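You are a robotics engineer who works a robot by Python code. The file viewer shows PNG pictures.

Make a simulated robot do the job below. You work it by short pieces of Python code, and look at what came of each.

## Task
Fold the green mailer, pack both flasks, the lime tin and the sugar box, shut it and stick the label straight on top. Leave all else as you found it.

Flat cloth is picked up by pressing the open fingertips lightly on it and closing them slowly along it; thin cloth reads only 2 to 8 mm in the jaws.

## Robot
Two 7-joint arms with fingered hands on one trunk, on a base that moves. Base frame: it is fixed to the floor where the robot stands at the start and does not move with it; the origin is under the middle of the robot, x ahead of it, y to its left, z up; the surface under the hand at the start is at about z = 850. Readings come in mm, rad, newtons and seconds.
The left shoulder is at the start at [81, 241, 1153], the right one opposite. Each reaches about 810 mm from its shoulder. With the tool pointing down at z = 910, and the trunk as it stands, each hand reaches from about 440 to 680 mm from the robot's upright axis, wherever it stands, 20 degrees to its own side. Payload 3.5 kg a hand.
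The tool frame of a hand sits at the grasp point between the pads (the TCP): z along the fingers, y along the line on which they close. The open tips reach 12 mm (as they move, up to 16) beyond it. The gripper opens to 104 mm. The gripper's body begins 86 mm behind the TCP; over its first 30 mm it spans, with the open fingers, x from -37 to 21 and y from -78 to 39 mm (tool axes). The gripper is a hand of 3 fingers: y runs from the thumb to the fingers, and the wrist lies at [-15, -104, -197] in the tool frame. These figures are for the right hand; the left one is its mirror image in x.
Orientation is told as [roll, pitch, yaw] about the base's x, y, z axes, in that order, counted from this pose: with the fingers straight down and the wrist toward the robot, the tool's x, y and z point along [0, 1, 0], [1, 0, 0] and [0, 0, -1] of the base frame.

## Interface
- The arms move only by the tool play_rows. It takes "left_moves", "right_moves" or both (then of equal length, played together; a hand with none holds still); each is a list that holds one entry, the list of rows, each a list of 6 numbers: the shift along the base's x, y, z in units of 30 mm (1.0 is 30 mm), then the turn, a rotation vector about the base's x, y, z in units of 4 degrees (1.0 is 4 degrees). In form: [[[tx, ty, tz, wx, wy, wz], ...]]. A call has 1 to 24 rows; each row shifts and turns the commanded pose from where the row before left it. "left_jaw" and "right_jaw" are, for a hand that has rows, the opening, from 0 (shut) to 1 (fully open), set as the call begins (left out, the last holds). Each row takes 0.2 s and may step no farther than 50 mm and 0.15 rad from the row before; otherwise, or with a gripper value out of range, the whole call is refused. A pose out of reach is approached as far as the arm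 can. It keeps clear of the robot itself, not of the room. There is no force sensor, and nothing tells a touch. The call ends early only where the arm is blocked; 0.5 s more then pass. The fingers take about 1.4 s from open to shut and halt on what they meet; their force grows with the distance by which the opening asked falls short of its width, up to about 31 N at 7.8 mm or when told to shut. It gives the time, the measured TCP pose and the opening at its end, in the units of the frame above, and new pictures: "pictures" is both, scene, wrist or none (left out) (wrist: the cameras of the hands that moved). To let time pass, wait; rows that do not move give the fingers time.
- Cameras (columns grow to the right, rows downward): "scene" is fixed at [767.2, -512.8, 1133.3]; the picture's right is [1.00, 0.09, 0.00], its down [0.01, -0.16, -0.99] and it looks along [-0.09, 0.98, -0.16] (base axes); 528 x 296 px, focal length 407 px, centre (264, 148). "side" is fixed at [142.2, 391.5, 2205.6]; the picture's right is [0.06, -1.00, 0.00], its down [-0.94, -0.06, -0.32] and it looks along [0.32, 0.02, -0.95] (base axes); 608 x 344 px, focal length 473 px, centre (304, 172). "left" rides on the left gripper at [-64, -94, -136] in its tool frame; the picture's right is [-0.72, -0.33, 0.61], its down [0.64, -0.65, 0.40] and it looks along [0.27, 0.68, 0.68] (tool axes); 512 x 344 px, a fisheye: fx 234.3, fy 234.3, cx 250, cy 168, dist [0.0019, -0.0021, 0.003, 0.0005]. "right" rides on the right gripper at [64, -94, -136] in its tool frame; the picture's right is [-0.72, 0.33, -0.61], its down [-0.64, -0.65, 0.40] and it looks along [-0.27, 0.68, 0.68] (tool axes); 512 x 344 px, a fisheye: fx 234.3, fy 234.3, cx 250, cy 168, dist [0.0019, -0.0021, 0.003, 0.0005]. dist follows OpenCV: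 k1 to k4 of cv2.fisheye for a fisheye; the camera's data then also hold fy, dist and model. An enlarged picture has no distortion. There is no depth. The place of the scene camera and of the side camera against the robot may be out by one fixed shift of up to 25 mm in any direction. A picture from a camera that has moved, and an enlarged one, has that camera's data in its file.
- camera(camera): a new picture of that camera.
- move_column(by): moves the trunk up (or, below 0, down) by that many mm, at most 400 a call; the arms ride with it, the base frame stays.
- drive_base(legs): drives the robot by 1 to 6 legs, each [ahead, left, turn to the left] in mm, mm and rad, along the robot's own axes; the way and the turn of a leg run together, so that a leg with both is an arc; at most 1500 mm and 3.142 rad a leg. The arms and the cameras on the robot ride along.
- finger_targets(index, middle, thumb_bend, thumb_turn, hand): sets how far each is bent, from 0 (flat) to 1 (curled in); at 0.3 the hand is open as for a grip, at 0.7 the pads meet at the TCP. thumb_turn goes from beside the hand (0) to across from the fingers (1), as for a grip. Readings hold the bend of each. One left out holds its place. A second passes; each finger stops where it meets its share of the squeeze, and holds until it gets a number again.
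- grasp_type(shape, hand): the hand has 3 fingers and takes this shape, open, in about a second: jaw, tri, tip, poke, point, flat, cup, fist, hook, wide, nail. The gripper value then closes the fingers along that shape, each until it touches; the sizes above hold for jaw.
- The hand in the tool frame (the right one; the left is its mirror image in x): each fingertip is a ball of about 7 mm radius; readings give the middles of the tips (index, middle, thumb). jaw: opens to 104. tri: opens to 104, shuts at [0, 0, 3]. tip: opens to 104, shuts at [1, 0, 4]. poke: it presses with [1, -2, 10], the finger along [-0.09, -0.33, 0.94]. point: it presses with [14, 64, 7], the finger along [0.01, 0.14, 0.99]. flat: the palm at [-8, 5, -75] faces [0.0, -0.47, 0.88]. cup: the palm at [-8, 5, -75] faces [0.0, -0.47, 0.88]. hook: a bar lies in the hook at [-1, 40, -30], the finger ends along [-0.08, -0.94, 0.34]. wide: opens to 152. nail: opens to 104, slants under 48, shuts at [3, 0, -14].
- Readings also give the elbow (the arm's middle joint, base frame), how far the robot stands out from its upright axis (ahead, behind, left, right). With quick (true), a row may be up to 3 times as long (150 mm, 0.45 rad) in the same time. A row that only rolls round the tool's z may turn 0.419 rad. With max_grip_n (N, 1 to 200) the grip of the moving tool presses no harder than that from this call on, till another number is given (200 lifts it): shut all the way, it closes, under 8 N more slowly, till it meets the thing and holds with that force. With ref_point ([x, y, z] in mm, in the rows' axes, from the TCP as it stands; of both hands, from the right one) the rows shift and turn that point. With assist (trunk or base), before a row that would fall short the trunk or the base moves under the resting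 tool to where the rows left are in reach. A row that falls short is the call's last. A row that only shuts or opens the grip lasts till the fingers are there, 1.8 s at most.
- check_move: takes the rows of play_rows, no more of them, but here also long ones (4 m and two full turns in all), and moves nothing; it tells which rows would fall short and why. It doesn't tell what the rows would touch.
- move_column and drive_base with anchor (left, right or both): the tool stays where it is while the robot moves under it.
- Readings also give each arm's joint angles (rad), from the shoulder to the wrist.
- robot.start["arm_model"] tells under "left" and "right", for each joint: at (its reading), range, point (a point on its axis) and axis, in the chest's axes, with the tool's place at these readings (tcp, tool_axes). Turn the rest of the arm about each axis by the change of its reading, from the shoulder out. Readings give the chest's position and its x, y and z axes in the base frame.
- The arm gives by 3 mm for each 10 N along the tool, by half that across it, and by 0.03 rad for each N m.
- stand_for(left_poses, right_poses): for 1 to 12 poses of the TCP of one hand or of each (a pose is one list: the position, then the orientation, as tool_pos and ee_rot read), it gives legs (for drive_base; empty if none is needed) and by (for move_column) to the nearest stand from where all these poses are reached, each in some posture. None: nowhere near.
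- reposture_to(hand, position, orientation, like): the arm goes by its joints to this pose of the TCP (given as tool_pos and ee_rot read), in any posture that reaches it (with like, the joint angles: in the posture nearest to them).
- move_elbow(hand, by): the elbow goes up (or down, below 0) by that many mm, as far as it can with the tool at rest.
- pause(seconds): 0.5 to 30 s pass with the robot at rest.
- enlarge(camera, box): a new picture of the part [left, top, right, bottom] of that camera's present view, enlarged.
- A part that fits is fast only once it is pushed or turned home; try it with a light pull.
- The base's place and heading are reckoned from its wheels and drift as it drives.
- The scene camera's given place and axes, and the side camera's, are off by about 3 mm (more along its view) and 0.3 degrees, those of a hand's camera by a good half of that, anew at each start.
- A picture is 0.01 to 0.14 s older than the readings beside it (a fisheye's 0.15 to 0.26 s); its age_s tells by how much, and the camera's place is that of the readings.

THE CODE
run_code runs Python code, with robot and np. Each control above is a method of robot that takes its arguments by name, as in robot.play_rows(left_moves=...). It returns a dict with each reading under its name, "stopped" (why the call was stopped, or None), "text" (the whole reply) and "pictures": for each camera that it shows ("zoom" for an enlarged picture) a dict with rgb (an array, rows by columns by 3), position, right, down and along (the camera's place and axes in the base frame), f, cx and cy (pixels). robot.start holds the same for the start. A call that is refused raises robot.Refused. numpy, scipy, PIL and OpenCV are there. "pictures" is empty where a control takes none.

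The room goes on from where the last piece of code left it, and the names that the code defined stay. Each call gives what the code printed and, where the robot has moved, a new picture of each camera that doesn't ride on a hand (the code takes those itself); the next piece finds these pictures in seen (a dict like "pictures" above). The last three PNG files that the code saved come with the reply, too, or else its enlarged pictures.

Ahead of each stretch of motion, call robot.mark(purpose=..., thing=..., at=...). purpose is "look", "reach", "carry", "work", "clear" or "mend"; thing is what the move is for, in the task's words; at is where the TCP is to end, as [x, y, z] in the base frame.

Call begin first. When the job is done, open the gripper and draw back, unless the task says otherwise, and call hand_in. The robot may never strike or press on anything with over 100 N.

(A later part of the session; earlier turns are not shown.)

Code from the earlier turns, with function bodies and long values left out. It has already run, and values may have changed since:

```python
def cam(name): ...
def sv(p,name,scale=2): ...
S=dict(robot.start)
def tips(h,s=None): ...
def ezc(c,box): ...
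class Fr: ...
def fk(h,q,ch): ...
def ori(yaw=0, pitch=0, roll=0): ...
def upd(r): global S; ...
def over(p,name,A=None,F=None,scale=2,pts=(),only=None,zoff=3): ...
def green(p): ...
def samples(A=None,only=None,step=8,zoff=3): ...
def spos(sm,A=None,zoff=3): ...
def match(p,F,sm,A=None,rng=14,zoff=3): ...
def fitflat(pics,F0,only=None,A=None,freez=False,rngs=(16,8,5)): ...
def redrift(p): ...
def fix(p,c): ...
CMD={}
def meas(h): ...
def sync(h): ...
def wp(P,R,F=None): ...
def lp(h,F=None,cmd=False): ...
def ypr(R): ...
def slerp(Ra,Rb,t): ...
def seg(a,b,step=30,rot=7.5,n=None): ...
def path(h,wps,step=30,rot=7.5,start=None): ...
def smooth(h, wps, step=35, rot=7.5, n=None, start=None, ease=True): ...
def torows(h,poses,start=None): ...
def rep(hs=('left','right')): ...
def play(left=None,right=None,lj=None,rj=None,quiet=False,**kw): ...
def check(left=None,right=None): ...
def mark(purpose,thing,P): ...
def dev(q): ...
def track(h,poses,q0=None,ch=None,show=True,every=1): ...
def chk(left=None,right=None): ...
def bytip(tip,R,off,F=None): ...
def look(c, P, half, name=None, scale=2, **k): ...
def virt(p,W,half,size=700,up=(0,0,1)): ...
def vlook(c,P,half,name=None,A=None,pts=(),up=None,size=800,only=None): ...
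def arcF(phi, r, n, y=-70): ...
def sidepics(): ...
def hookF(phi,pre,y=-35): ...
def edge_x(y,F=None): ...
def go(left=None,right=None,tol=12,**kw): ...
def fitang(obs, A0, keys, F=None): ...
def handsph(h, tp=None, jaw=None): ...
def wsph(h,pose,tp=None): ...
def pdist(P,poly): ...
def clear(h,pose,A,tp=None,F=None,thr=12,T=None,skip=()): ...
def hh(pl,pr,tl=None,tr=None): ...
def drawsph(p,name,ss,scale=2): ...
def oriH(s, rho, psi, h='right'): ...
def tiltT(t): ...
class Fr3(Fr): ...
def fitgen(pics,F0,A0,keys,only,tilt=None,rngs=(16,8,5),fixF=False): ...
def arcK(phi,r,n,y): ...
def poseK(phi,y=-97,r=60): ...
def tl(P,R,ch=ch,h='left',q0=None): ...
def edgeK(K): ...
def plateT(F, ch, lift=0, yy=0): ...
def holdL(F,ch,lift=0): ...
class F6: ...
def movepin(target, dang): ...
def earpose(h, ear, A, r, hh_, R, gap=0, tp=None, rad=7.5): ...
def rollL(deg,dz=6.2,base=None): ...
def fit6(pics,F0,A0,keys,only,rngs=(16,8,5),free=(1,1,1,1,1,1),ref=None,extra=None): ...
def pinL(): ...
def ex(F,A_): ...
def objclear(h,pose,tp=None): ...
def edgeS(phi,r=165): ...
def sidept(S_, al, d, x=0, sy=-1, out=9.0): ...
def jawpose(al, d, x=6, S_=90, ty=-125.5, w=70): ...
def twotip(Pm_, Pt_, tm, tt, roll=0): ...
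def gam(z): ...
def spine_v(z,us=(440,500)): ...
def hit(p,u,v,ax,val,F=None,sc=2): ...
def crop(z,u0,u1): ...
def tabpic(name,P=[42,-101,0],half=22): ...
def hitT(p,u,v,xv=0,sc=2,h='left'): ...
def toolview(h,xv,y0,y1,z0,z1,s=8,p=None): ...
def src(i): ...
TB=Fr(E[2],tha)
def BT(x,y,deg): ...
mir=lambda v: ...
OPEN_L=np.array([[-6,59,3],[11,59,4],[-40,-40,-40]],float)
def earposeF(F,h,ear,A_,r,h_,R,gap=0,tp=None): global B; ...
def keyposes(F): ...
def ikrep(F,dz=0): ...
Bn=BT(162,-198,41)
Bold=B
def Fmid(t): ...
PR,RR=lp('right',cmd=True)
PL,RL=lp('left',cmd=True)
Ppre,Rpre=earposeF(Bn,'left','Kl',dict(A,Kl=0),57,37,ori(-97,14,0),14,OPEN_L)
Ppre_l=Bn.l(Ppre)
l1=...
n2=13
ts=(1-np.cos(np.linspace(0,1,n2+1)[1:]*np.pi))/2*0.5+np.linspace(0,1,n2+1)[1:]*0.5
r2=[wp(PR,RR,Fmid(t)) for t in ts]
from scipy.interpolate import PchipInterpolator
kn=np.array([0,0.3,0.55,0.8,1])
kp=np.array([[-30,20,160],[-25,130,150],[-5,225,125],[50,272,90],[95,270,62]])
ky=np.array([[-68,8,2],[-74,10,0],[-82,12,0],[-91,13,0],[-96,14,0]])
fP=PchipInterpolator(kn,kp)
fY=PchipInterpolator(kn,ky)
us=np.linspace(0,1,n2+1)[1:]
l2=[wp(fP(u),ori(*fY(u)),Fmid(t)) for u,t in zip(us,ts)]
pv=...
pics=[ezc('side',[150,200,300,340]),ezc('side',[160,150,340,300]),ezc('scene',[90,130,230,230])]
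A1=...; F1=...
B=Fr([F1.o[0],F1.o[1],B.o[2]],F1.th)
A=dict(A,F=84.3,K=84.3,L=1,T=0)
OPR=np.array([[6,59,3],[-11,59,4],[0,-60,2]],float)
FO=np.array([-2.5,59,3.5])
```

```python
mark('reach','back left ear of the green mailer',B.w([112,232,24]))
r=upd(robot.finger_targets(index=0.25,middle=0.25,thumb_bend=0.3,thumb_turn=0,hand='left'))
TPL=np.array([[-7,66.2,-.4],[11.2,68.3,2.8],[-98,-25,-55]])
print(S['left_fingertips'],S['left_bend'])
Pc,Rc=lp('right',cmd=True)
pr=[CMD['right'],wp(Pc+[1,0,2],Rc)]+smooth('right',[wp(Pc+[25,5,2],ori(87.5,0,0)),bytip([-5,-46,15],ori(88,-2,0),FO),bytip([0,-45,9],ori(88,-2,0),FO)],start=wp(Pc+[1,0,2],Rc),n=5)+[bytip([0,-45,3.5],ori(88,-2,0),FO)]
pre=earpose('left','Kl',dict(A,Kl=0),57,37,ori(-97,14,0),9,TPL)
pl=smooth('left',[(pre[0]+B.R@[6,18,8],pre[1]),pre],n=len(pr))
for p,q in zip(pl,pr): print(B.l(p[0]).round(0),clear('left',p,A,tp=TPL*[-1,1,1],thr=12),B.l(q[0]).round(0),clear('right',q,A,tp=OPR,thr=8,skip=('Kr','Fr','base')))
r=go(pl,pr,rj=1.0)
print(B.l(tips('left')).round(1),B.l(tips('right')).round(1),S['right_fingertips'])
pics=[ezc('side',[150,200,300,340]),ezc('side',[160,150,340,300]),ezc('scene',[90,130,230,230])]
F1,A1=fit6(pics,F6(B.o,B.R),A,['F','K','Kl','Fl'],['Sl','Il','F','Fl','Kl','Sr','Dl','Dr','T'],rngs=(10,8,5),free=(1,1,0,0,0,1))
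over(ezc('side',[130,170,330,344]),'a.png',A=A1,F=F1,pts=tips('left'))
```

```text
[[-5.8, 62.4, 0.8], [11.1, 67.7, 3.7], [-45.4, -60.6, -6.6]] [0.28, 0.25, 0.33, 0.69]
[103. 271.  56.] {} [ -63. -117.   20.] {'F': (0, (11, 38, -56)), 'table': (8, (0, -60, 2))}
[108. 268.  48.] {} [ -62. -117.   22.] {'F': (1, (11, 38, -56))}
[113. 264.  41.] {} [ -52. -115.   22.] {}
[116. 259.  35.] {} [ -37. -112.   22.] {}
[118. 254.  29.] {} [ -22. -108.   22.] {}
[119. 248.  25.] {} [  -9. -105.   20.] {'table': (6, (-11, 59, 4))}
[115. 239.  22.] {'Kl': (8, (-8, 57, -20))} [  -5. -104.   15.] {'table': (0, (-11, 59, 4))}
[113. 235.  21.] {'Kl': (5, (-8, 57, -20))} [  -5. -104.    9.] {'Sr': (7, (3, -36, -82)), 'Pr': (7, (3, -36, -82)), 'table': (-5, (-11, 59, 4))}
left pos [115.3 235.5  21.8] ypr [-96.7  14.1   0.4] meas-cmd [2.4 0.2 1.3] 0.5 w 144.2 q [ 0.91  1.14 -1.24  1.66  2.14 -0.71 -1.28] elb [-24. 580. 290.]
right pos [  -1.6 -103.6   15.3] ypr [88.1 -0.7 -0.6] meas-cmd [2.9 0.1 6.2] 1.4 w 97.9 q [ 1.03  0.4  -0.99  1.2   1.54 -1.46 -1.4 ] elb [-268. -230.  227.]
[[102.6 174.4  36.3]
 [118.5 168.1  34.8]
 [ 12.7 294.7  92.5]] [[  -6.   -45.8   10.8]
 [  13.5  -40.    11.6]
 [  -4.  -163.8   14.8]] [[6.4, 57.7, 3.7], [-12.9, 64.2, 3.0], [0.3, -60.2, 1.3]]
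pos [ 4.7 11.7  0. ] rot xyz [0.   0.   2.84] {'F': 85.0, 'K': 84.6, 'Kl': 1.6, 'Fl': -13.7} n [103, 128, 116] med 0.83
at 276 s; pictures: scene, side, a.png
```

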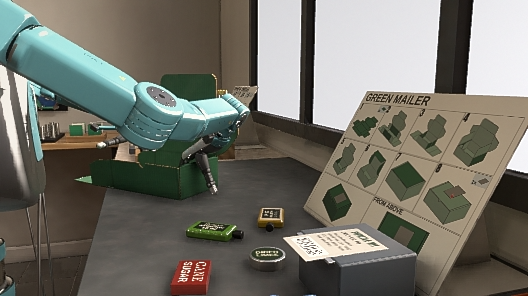

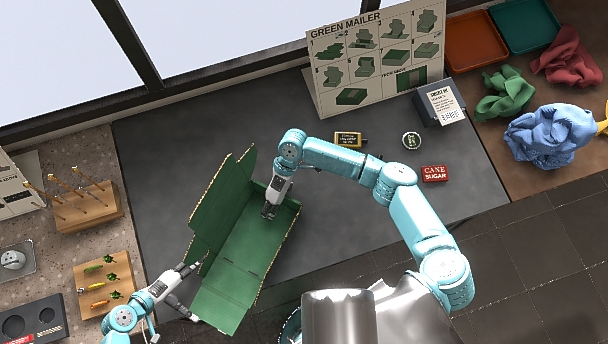

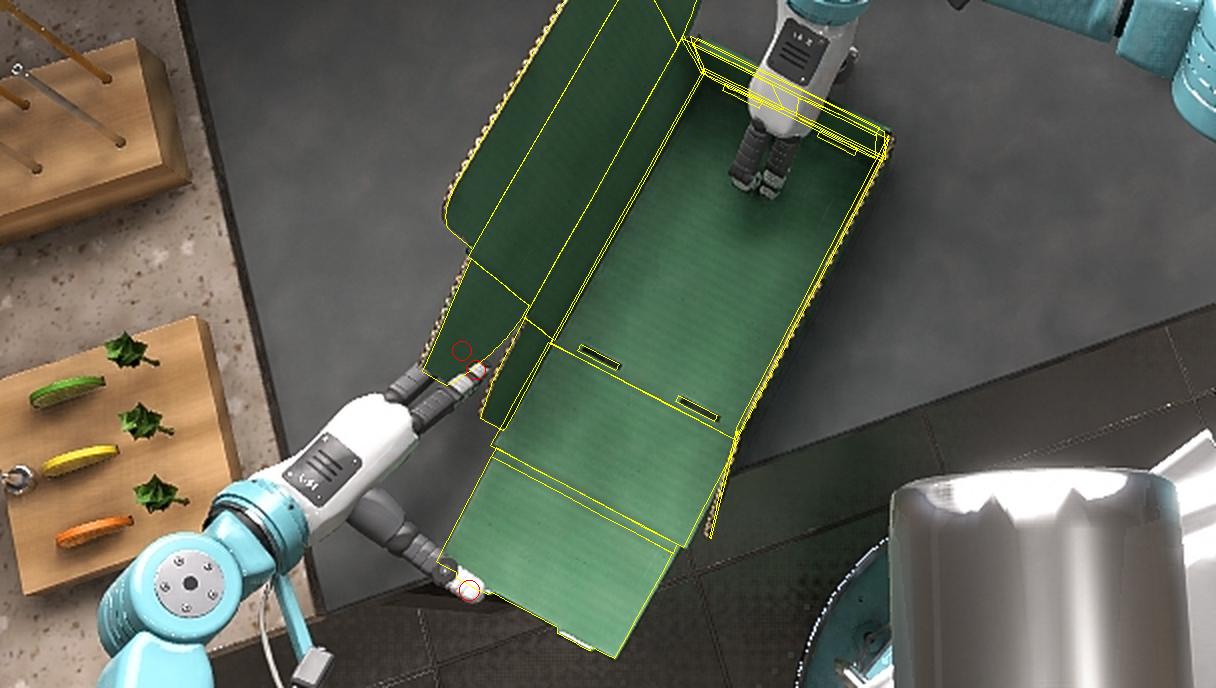

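```python
B=Fr([F1.o[0],F1.o[1],B.o[2]],F1.th); A=dict(A,F=84.5,K=84.5,Fl=-13,Kl=0); print(S['left_fingertips'])
TPL=np.array(S['left_fingertips'])
es=((0,97,13,37),(12,96,13,37),(26,95,13,37),(42,93,13,37),(58,91,12,39),(76,88.6,11,39),(95,86,10,39),(114,82,9,39),(132,78.5,8,39),(146,75.5,8,39),(156,73.5,8,39),(161,72.5,8,39))
arc=[earpose('left','Kl',dict(A,Kl=e),57,h_,ori(-yaw,pit,0)) for e,yaw,pit,h_ in es]
for p,e in zip(arc,es): print(e[0],B.l(p[0]).round(0),clear('left',p,dict(A,Kl=e[0]),thr=12),hh(p,meas('right')))
mark('work','back left ear of the green mailer',arc[-1][0])
go(arc)
print(B.l(tips('left')).round(1)); rep(['right'])
A_=dict(A,Kl=161)
look('side',[20,80,40],130,'a.png',A=A_)
look('right',[30,80,40],120,'b.png',A=A_)
```

```text
[[-5.4, 63.8, 1.0], [11.1, 67.7, 3.7], [-108.3, -28.1, -80.7]]
0 [102. 234.  24.] {'Kl': (-4, (-7, 56, -19))} 224
12 [ 88. 237.  25.] {'Kl': (-1, (-7, 56, -19))} 222
26 [ 71. 235.  27.] {'Kl': (-1, (-5, 63, 1))} 215
42 [ 52. 229.  29.] {'Kl': (-1, (-5, 63, 1))} 205
58 [ 36. 218.  33.] {'Kl': (-1, (-5, 63, 1))} 192
76 [ 23. 201.  35.] {'Kl': (-1, (-5, 63, 1))} 174
95 [ 15. 184.  37.] {'Kl': (-1, (11, 67, 3))} 158
114 [ 11. 166.  38.] {'Kl': (-1, (11, 67, 3))} 142
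132 [ 12. 150.  39.] {'Kl': (-1, (11, 67, 3))} 126
146 [ 16. 137.  38.] {'Kl': (-1, (11, 67, 3))} 116
156 [ 21. 130.  37.] {'Kl': (-1, (11, 67, 3))} 110
161 [ 23. 126.  37.] {'Kl': (-1, (11, 67, 3))} 107
left pos [ 24.2 127.1  37.5] ypr [-72.3   8.3   0.4] meas-cmd [0.8 1.  0.7] 0.5 w 144.3 q [ 0.81  0.97 -1.23  2.22  0.56 -0.82  0.56] elb [  0. 536. 246.]
[[ 36.8  63.6  46.8]
 [ 54.   68.7  42.2]
 [-90.8 132.8 111.3]]
right pos [ -11.7 -112.5   15.2] ypr [85.2 -0.6 -0.6] meas-cmd [3.2 2.3 6.1] 1.5 w 97.9 q [ 1.03  0.4  -0.99  1.2   1.54 -1.46 -1.39] elb [-285. -228.  227.]
at 279 s; pictures: scene, side, a.png, b.png
```

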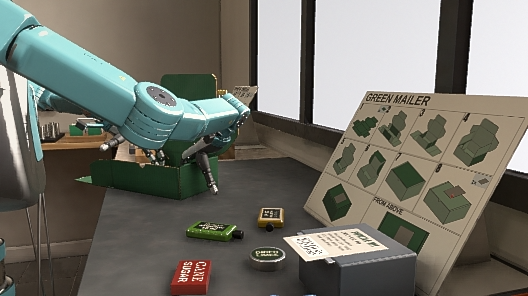

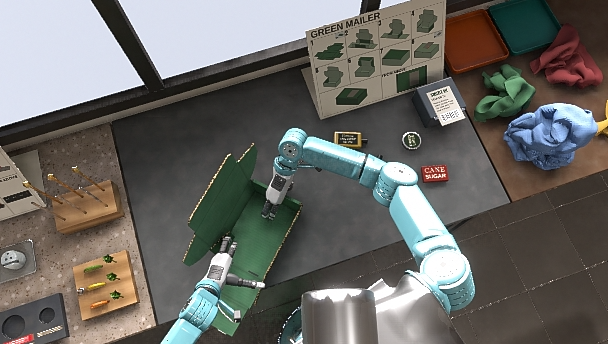

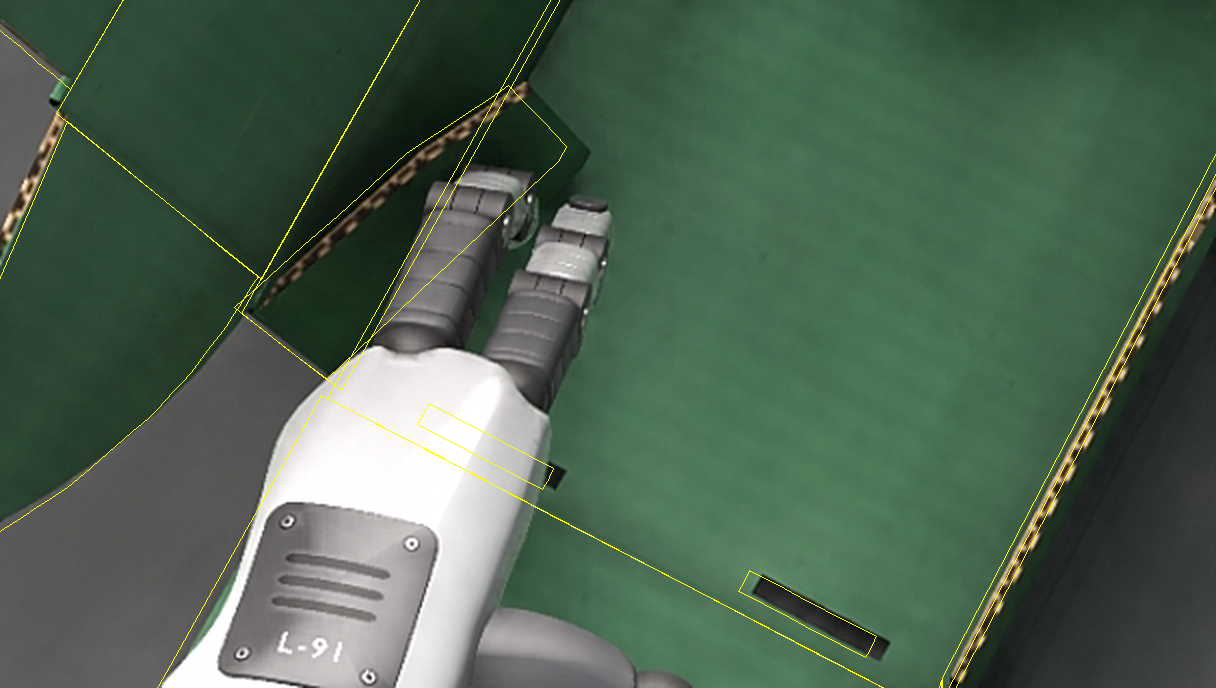

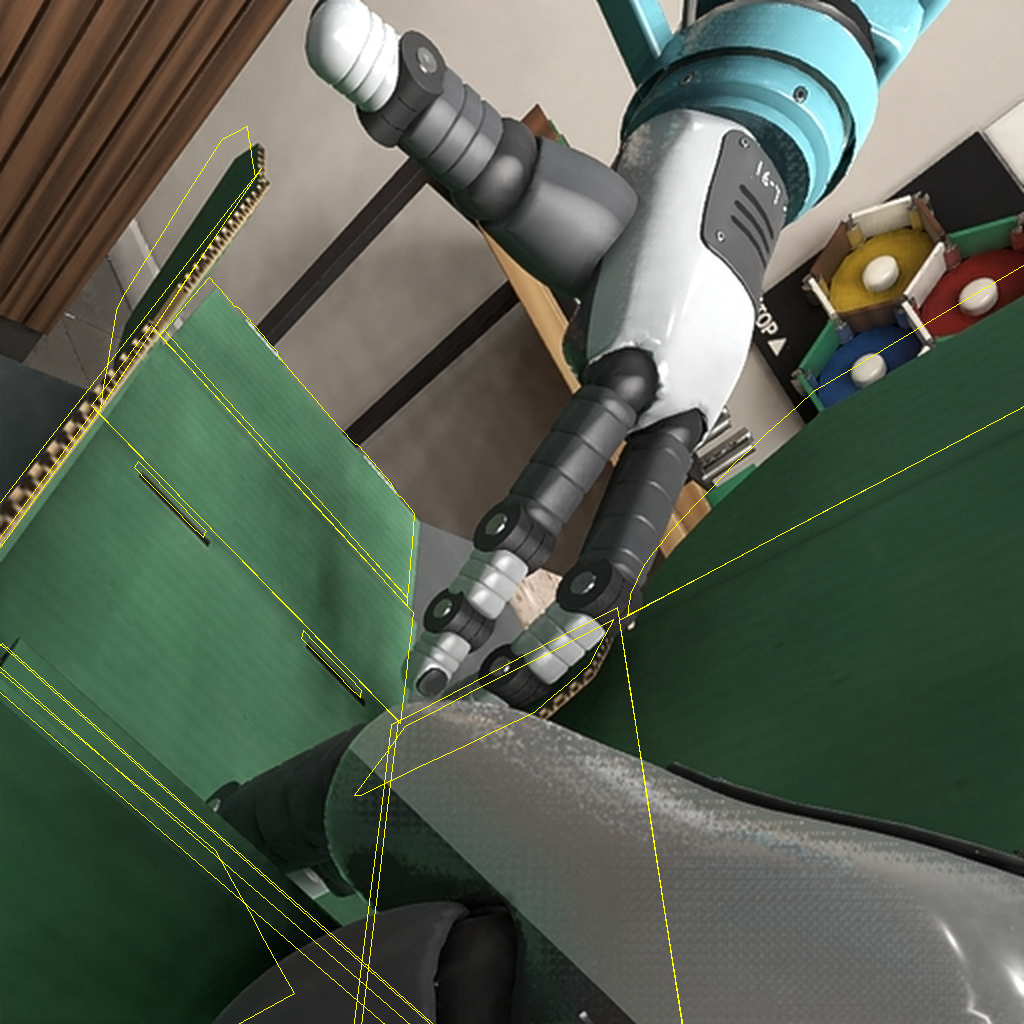

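```python
pics=[ezc('side',[150,200,300,340]),ezc('side',[160,150,340,300]),ezc('scene',[70,130,230,230])]
F1,A1=fit6(pics,F6(B.o,B.R),dict(A,Kl=160),['F','K','Fl'],['Sl','Il','F','Fl','Sr','Dl','Dr','T','slot-1l'],rngs=(10,8,5),free=(1,1,0,0,0,1))
B=Fr([F1.o[0],F1.o[1],B.o[2]],F1.th); print(S['left_fingertips'])
ML=np.array([2.8,65.7,2.3]); tpm=TPL*[-1,1,1]
A['Kl']=80
pre=earpose('left','Fl',A,60,33,ori(-87,16,0),10,TPL)
wps=[bytip([20,105,43],ori(-76,10,0),ML),bytip([-16,178,42],ori(-84,14,0),ML),bytip([-80,208,38],ori(-91,16,0),ML),bytip([-122,200,35],ori(-91,16,0),ML),pre]
pl=smooth('left',wps,step=32)
for p in pl: print(B.l(p[0]+p[1]@ML).round(0),clear('left',p,A,tp=tpm,thr=10))
es=((-13,87,16,60),(2,86,15,60),(16,85,15,59),(32,85,15,58),(50,85,15,57),(68,86,13,56),(88,87,12,55),(108,89,12,55),(126,91,12,55),(141,93,12,55),(152,95,12,55),(160,96,12,55))
arc=[earpose('left','Fl',dict(A,Fl=e),r_,34,ori(-yaw,pit,0),0,TPL) for e,yaw,pit,r_ in es]
for p,e in zip(arc,es): print(e[0],B.l(p[0]+p[1]@ML).round(0),clear('left',p,dict(A,Fl=e[0]),tp=tpm,thr=10),hh(p,meas('right'),tpm))
print(chk(pl),chk(pl+arc))
```

```text
pos [-1.6 -1.7  0. ] rot xyz [ 0.    0.   -0.29] {'F': 83.6, 'K': 84.4, 'Fl': -12.9} n [49, 89, 109] med 0.7 
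[[-7.3, 65.0, 0.0], [10.6, 64.7, 4.7], [-107.3, -29.3, -79.6]]
[35. 82. 43.] {'Kl': (4, (11, 47, -46))}
[ 20. 104.  43.] {'Kl': (-8, (11, 56, -27))}
[  8. 129.  43.] {'Kl': (-6, (11, 67, 3))}
[ -4. 154.  43.] {}
[-15. 177.  42.] {}
[-36. 195.  40.] {}
[-67. 206.  39.] {}
[-94. 207.  37.] {}
[-120.  201.   35.] {}
[-124.  181.   32.] {'Fl': (8, (11, 63, -6))}
[-119.  166.   31.] {'Fl': (2, (11, 56, -27))}
-13 [-109.  168.   33.] {'Fl': (-7, (11, 56, -27))} 220
2 [-95. 174.  34.] {'Fl': (-2, (11, 59, -17))} 221
16 [-80. 175.  35.] {'Fl': (-1, (11, 67, 3))} 218
32 [-63. 171.  37.] {'Fl': (-1, (11, 67, 3))} 211
50 [-46. 162.  39.] {'Fl': (-1, (11, 67, 3))} 199
68 [-33. 147.  40.] {'Fl': (-1, (11, 67, 3))} 183
88 [-25. 126.  41.] {'Fl': (-1, (11, 67, 3))} 162
108 [-25. 105.  41.] {'Fl': (-1, (-5, 63, 1))} 142
126 [-29.  90.  40.] {'Fl': (-1, (-5, 63, 1))} 127
141 [-35.  79.  40.] {'Fl': (-1, (-5, 63, 1))} 116
152 [-41.  71.  39.] {'Fl': (-1, (-5, 63, 1))} 109
160 [-47.  67.  39.] {'Fl': (-1, (-5, 63, 1))} 105
every row is in reach every row is in reach
at 284 s; pictures: scene, side, 1052_zoom.png, 1053_zoom.png, 1054_zoom.png
```

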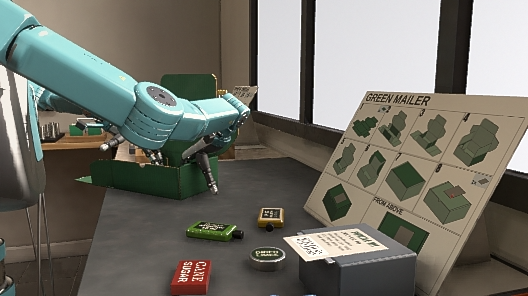

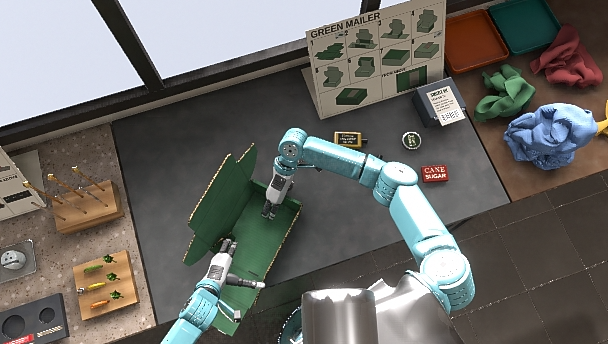

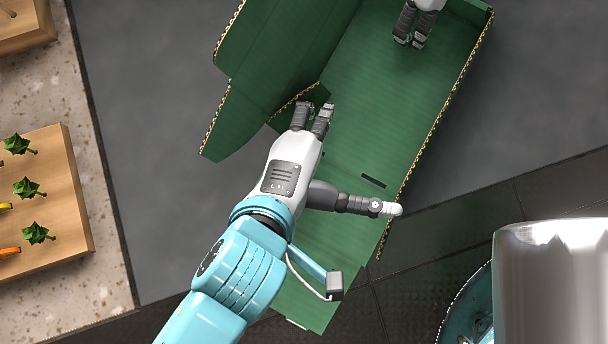

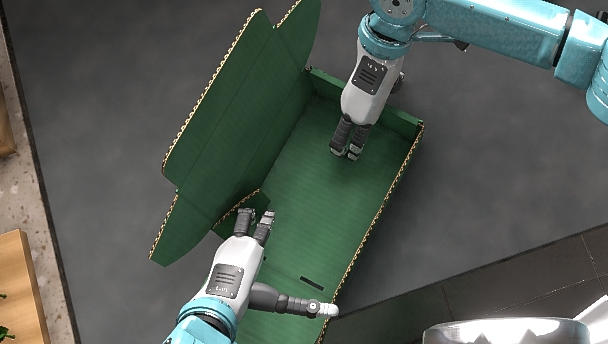

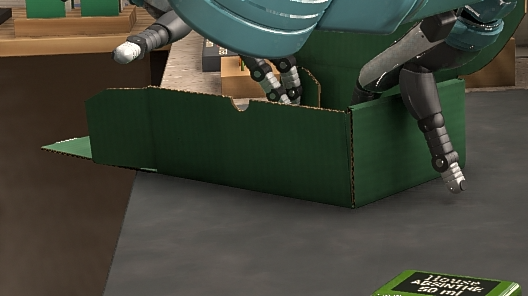

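```python
mark('reach','front left ear of the green mailer',pl[-1][0])
go(pl)
mark('work','front left ear of the green mailer',arc[-1][0])
go(arc[1:])
print(B.l(tips('left')).round(1)); rep(['right'])
A_=dict(A,Fl=160)
look('side',[0,90,40],150,'a.png',A=A_)
look('right',[-30,80,40],120,'b.png',A=A_)
```

```text
left pos [-125.   228.1   16.2] ypr [-87.   16.2   0.3] meas-cmd [ 0.1 -0.9  1.5] 0.4 w 144.2 q [ 0.29  1.34 -1.3   2.51 -0.17 -0.41  0.78] elb [-69. 635. 293.]
left pos [-41.1 132.6  27. ] ypr [-95.7  12.1   0.4] meas-cmd [ 1.7  1.3 -0.2] 0.5 w 145.8 q [ 0.96  1.03 -1.5   2.23  0.82 -0.52  0.14] elb [  8. 544. 269.]
[[ -56.3   63.5   45. ]
 [ -37.2   64.6   38.4]
 [-143.8  188.4   97.9]]
right pos [  -9.5 -111.1   15. ] ypr [85.5 -0.6 -0.6] meas-cmd [3.3 2.1 5.9] 1.5 w 97.6 q [ 1.03  0.4  -0.99  1.2   1.54 -1.46 -1.4 ] elb [-282. -228.  227.]
at 290 s; pictures: scene, side, a.png, b.png
```

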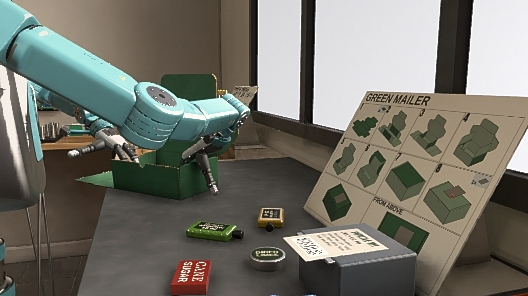

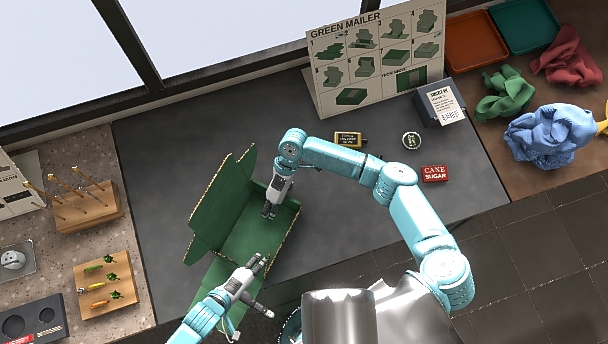

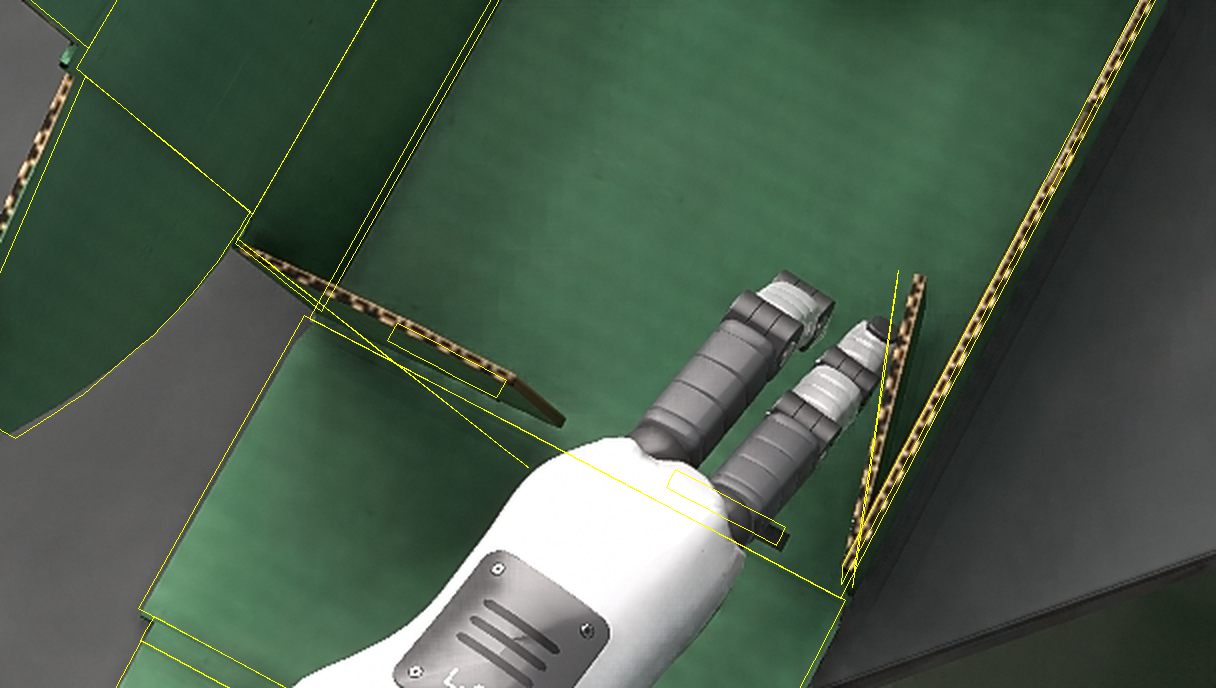

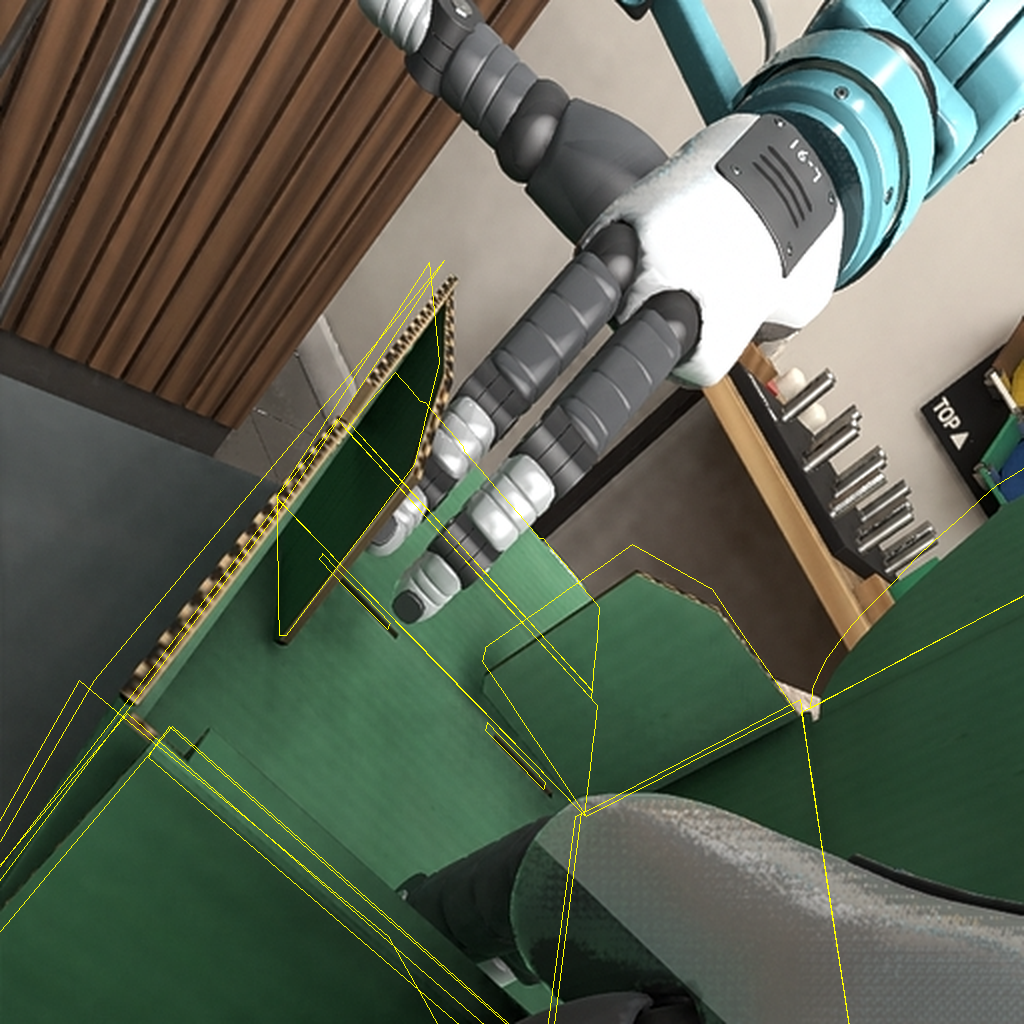

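```python
JL=np.array([2.8,40,3.6]); J62=np.array([[6,40,4],[-11,40,4],[0,-41,2.5]],float)
wps=[wp([-24,160,36],ori(-94,13,0)),wp([-14,215,54],ori(-93,19,0)),wp([-24,295,45],ori(-93,33,0)),bytip([-35,312,14],ori(-94,48,0),JL),bytip([-35,309,-18],ori(-95,57,0),JL),bytip([-35,296,-29],ori(-95,60,0),JL)]
pl=smooth('left',wps,step=34)
mark('reach','left side panel of the green mailer',pl[-1][0])
go(pl,lj=0.62)
print(B.l(tips('left')).round(1),S['left_fingertips'],TB.l(tips('left')).round(0))
pics=[ezc('side',[150,200,300,340]),ezc('side',[160,150,340,300]),ezc('scene',[70,130,230,230])]
A['Fl']=84;A['Kl']=91
F1,A1=fit6(pics,F6(B.o,B.R),A,['F','K','Fl','Kl'],['Sl','Il','F','Fl','Kl','Sr','Dl','Dr','T','slot-1l'],rngs=(10,8,5),free=(1,1,0,0,0,1))
over(ezc('side',[130,190,330,344]),'a.png',A=A1,F=F1,pts=tips('left')); over(ezc('scene',[0,110,230,240]),'b.png',A=A1,F=F1,pts=tips('left')); sv(cam('left'),'c.png')
```

```text
left pos [-35.2 318.5 -62.4] ypr [-94.6  60.2   0.4] meas-cmd [ 0.6 -0.8 -0.6] 0.6 w 92.5 q [-0.25  0.48  0.13  1.17  2.33 -1.61 -2.2 ] elb [-217.  549.  130.]
[[ -42.8  288.6  -17. ]
 [ -26.5  287.1  -18.2]
 [ -33.6  343.2 -111.2]] [[-4.9, 54.6, 3.8], [11.5, 53.5, 4.6], [-0.7, -54.6, 2.8]] [[ -71.  -14.  -17.]
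 [ -58.   -4.  -18.]
 [-102.   31. -111.]]
pos [-0.8 -0.5  0. ] rot xyz [0.   0.   0.07] {'F': 88.5, 'K': 84.2, 'Fl': 77.2, 'Kl': 90.1} n [97, 118, 108] med 0.75
at 298 s; pictures: scene, side, a.png, b.png, c.png
```

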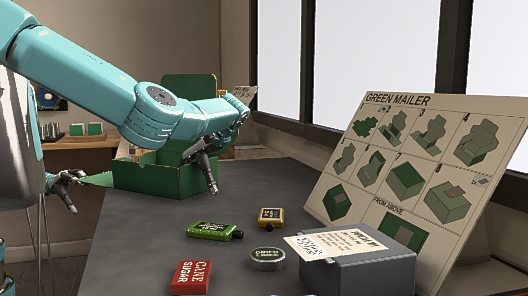

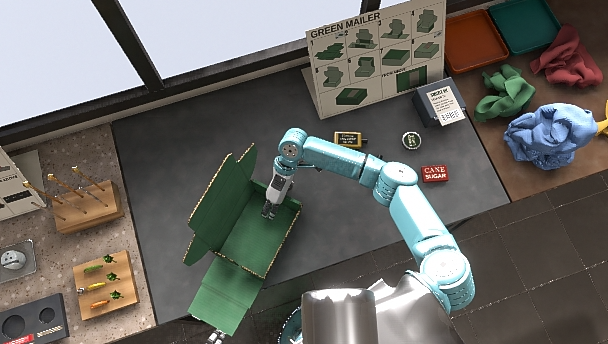

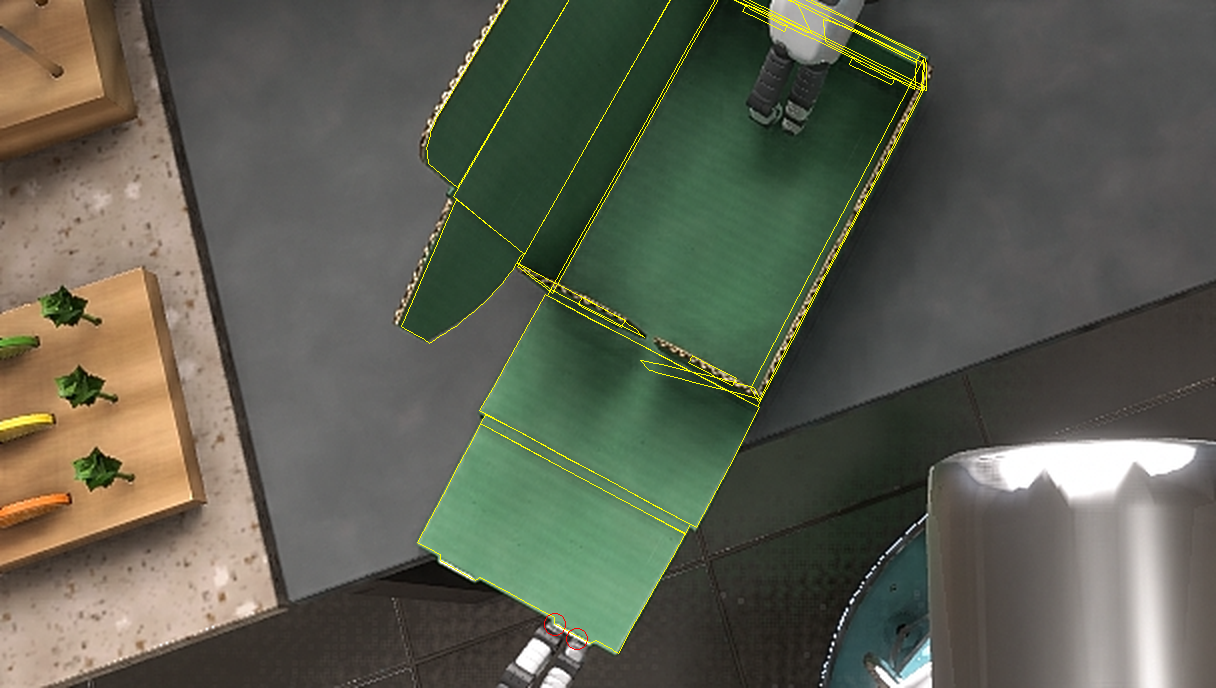

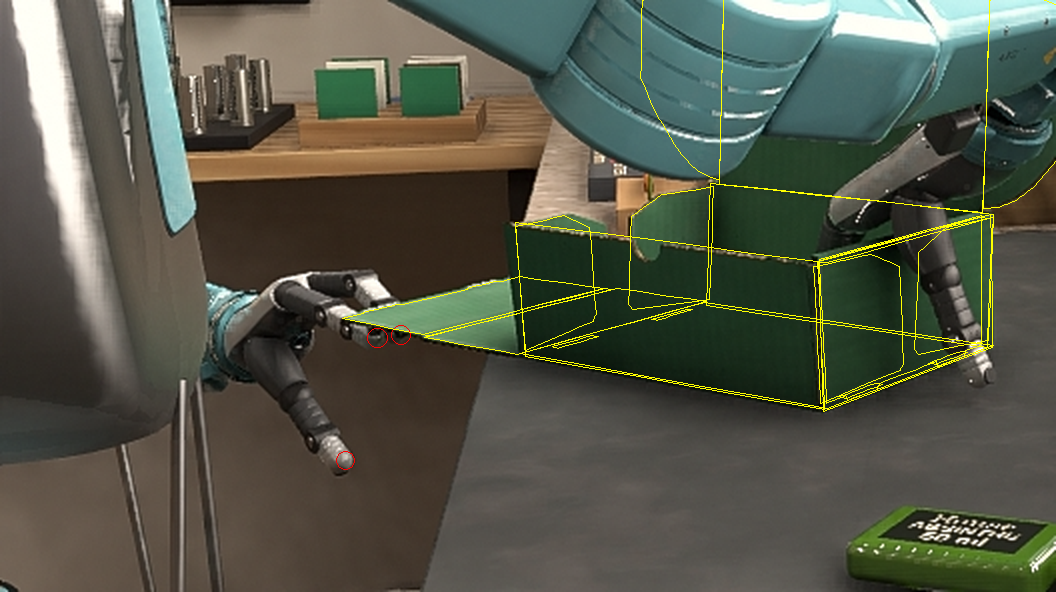

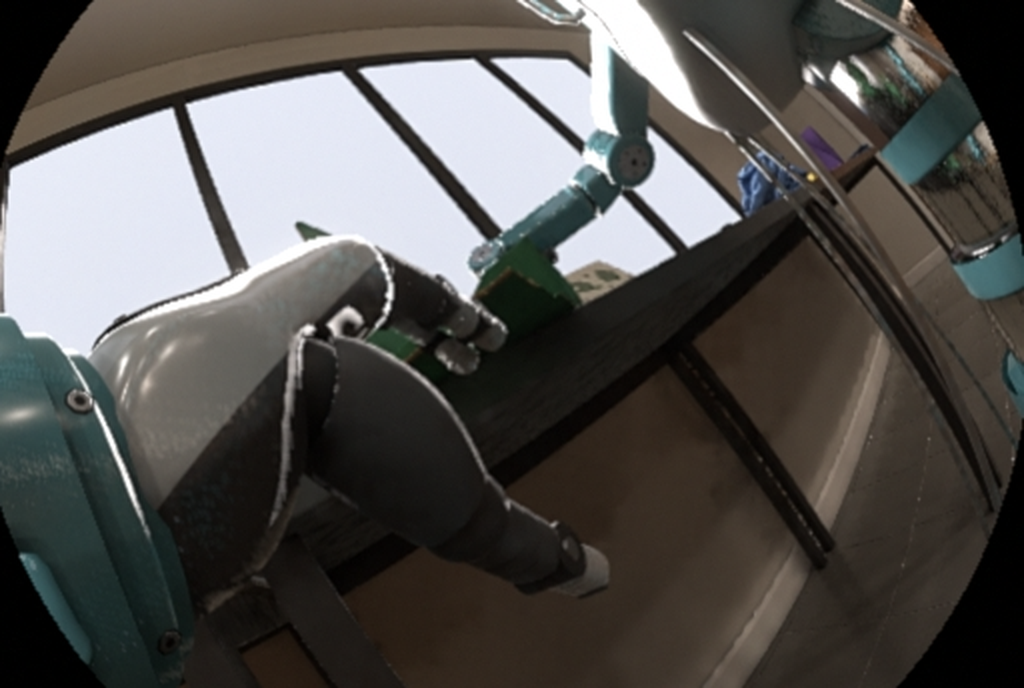

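```python
B=Fr([F1.o[0],F1.o[1],B.o[2]],F1.th); A=dict(A,Fl=92,Kl=90.5)
JL=np.array([3,54,4.])
wps=[bytip([-35,272,-21],ori(-95,60,0),JL),bytip([-35,260,-16],ori(-95,59,0),JL),bytip([-35,258,12],ori(-95,56,0),JL)]+[bytip(sidept(S_,al,d,-35,1),ori(-94,pit,0),JL) for S_,al,d,pit in((20,12,55,51),(36,20,51,46),(52,24,49,41))]
pl=smooth('left',wps,step=17,rot=6)
for p in pl: print(B.l(p[0]+p[1]@JL).round(0),TB.l(p[0]+p[1]@[0,-54.6,3]).round(0))
rest=[bytip(sidept(S_,al,d,-35,1),ori(-92,pit,0),JL) for S_,al,d,pit in((66,24,48,37),(81,20,47,33),(90,38,52,29),(90,81,53,21),(90,110,53,12))]+[wp([-35,119,22],ori(-90,0,0))]
print(chk(pl+smooth('left',rest,start=pl[-1])))
mark('work','left side panel of the green mailer',pl[-1][0])
go(pl)
print(B.l(tips('left')).round(1),S['left_fingertips']); rep(['right'])
A_=dict(A,Sl=52,Pl=12,Il=12)
over(ezc('side',[130,190,330,344]),'a.png',A=A_,pts=tips('left')); over(ezc('scene',[0,80,230,210]),'b.png',A=A_,pts=tips('left')); look('right',[0,170,60],130,'c.png',A=A_)
```

```text
[-35. 279. -21.] [ -96.   24. -114.]
[-35. 263. -19.] [ -86.   13. -112.]
[-35. 259.  -9.] [ -85.   12. -100.]
[-35. 258.   7.] [-85.  13. -83.]
[-35. 257.  21.] [-86.  14. -67.]
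[-35. 254.  35.] [-86.  14. -51.]
[-35. 251.  49.] [-86.  13. -36.]
[-35. 247.  61.] [-85.  12. -21.]
[-35. 239.  73.] [-80.   8.  -7.]
[-35. 229.  85.] [-75.   2.   6.]
[-35. 219.  95.] [-69.  -3.  19.]
[-35. 208. 105.] [-63. -10.  30.]
[-35. 195. 113.] [-56. -17.  42.]
[-35. 190. 117.] [-52. -20.  46.]
every row is in reach
left pos [-34.7 235.5  85. ] ypr [-93.9  41.6   0.2] meas-cmd [0.2 2.4 0.5] 0.6 w 93.0 q [-0.5   0.74  0.18  2.19  2.03 -0.88 -1.42] elb [-217.  623.  186.]
[[-42.7 192.6 118.4]
 [-26.3 191.7 117.1]
 [-32.6 274.4  46.7]] [[-4.9, 54.6, 3.8], [11.5, 53.5, 4.6], [-0.7, -54.6, 2.8]]
right pos [  -8.7 -110.5   15.3] ypr [85.4 -0.6 -0.6] meas-cmd [3.4 2.1 6.2] 1.5 w 98.1 q [ 1.03  0.4  -0.99  1.2   1.54 -1.46 -1.39] elb [-281. -227.  227.]
at 305 s; pictures: scene, side, a.png, b.png, c.png
```

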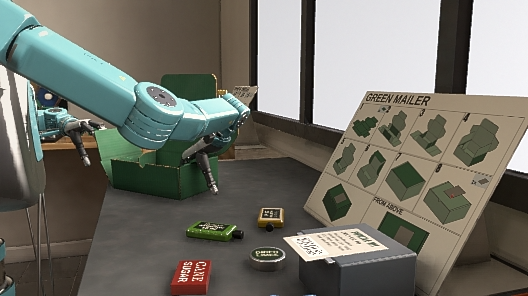

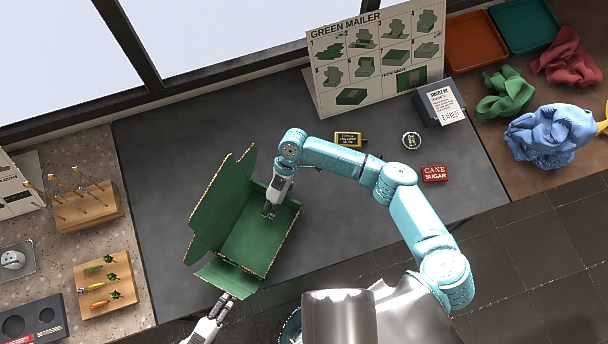

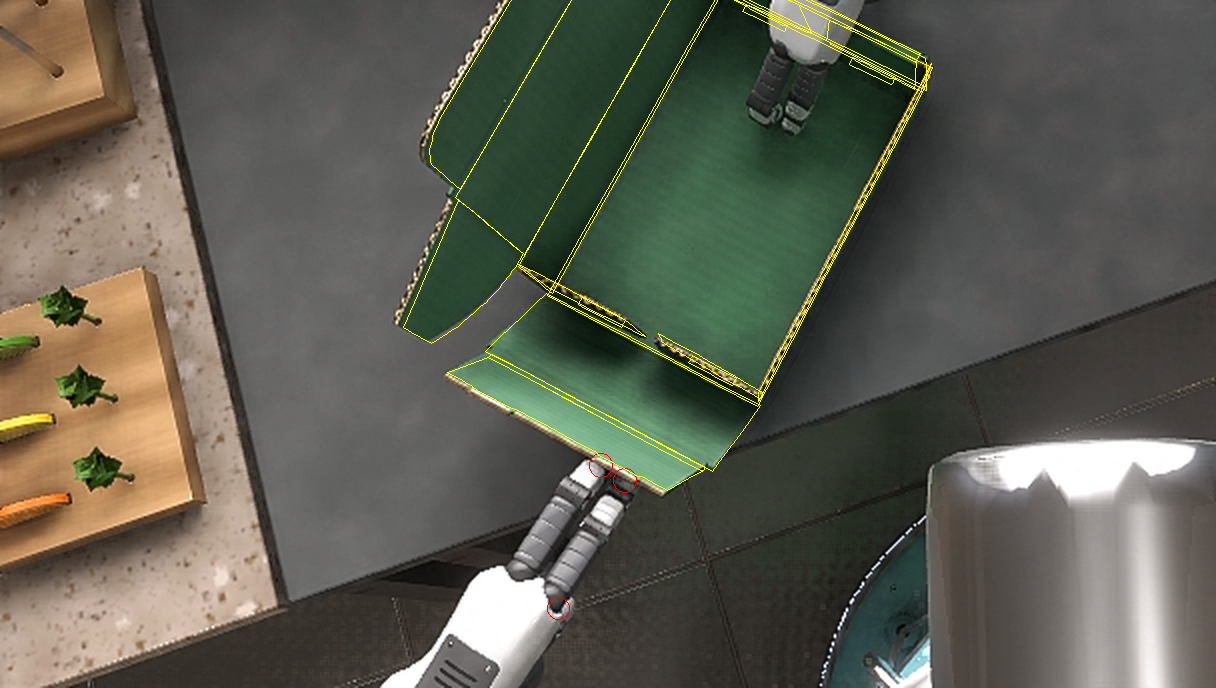

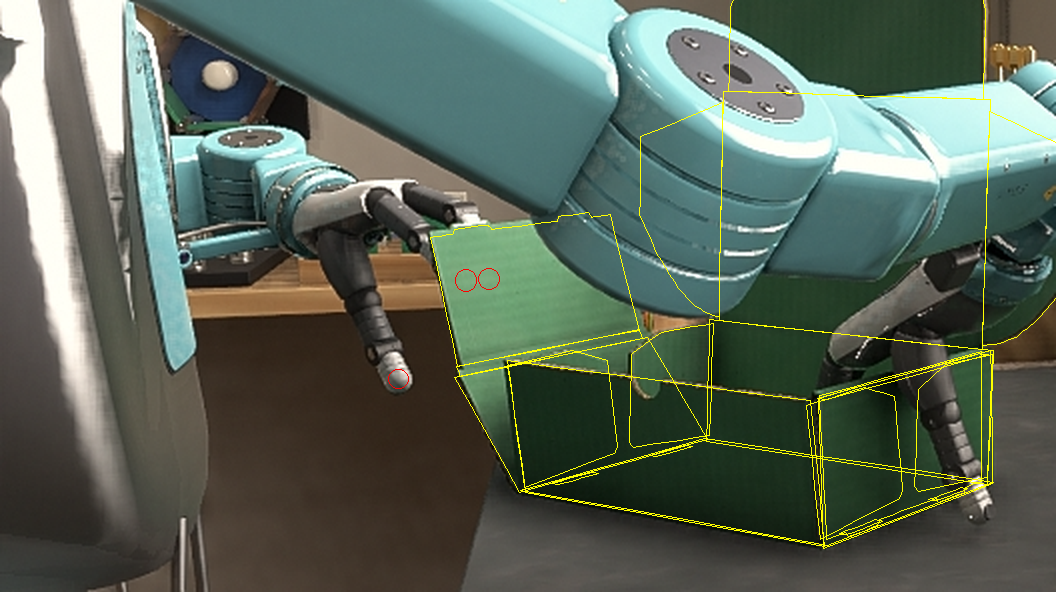

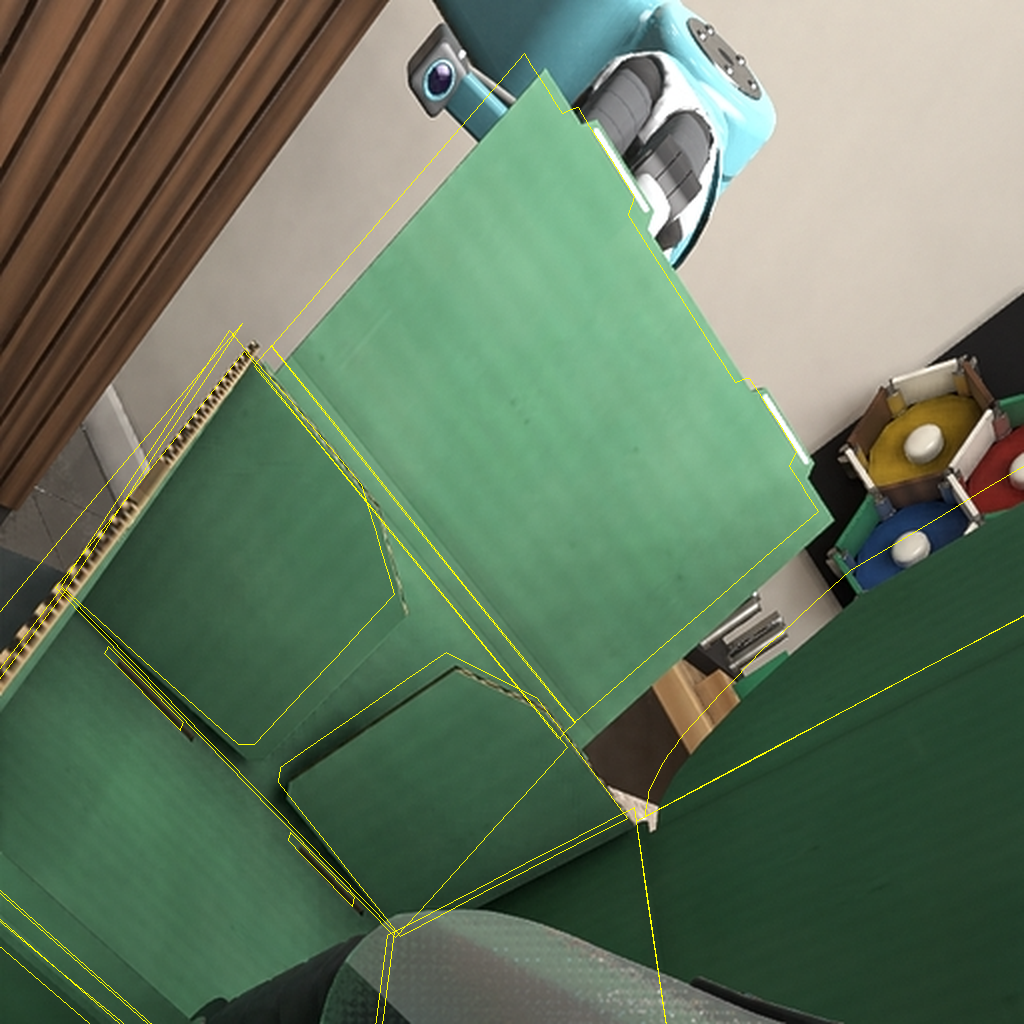

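```python
pl=[]
for S_,al,d,pit,jy in((58,25,49,40,51),(66,26,48,38,44),(75,26,48,35,40),(83,27,49,33,40),(89,32,51,31,40),(90,43,52,29,40),(90,55,53,26,40),(90,68,53,23,40),(90,80,53,21,40)):
    p=bytip(sidept(S_,al,d,-33,1),ori(-91.5,pit,0),[3,jy,4]);pl.append(p)
    print(B.l(p[0]+p[1]@[3,jy,4]).round(0),B.l(p[0]+p[1]@[0,-jy,3]).round(0),hh(p,meas('right'),J62))
mark('work','left side wall of the green mailer',pl[-1][0])
go(pl,lj=0.43)
print(B.l(tips('left')).round(1),S['left_fingertips']); rep(['right'])
A_=dict(A,Sl=90,Pl=40,Il=40,Fl=90,Kl=90)
over(ezc('side',[170,200,310,310]),'a.png',A=A_,pts=tips('left')); look('left',[-70,112,75],45,'b.png'); look('right',[0,100,70],130,'c.png')
```

```text
[-33. 176. 124.] [-34. 255.  59.] 232
[-33. 158. 131.] [-34. 228.  77.] 213
[-33. 137. 136.] [-34. 203.  90.] 193
[-33. 117. 138.] [-34. 185.  95.] 176
[-33.  97. 138.] [-34. 166.  97.] 159
[-33.  85. 133.] [-34. 155.  95.] 146
[-33.  75. 127.] [-34. 147.  92.] 134
[-33.  67. 117.] [-34. 141.  86.] 123
[-33.  61. 106.] [-34. 136.  78.] 113
left pos [-35.7  98.9  96.6] ypr [-91.4  21.5   0.3] meas-cmd [-0.7 -1.1  1.2] 0.6 w 66.6 q [ 0.24  0.66 -0.49  2.33  0.96 -1.01 -0.26] elb [-88. 521. 143.]
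[[-43.5  59.8 107.6]
 [-26.3  58.2 108.6]
 [-34.3 134.6  78.5]] [[-6.8, 40.6, 4.1], [10.5, 42.0, 3.7], [0.5, -39.9, 3.8]]
right pos [  -8.6 -110.7   15.3] ypr [85.3 -0.6 -0.6] meas-cmd [3.5 1.9 6.2] 1.5 w 98.1 q [ 1.03  0.4  -0.99  1.2   1.54 -1.46 -1.39] elb [-281. -227.  227.]
at 308 s; pictures: scene, side, a.png, b.png, c.png
```

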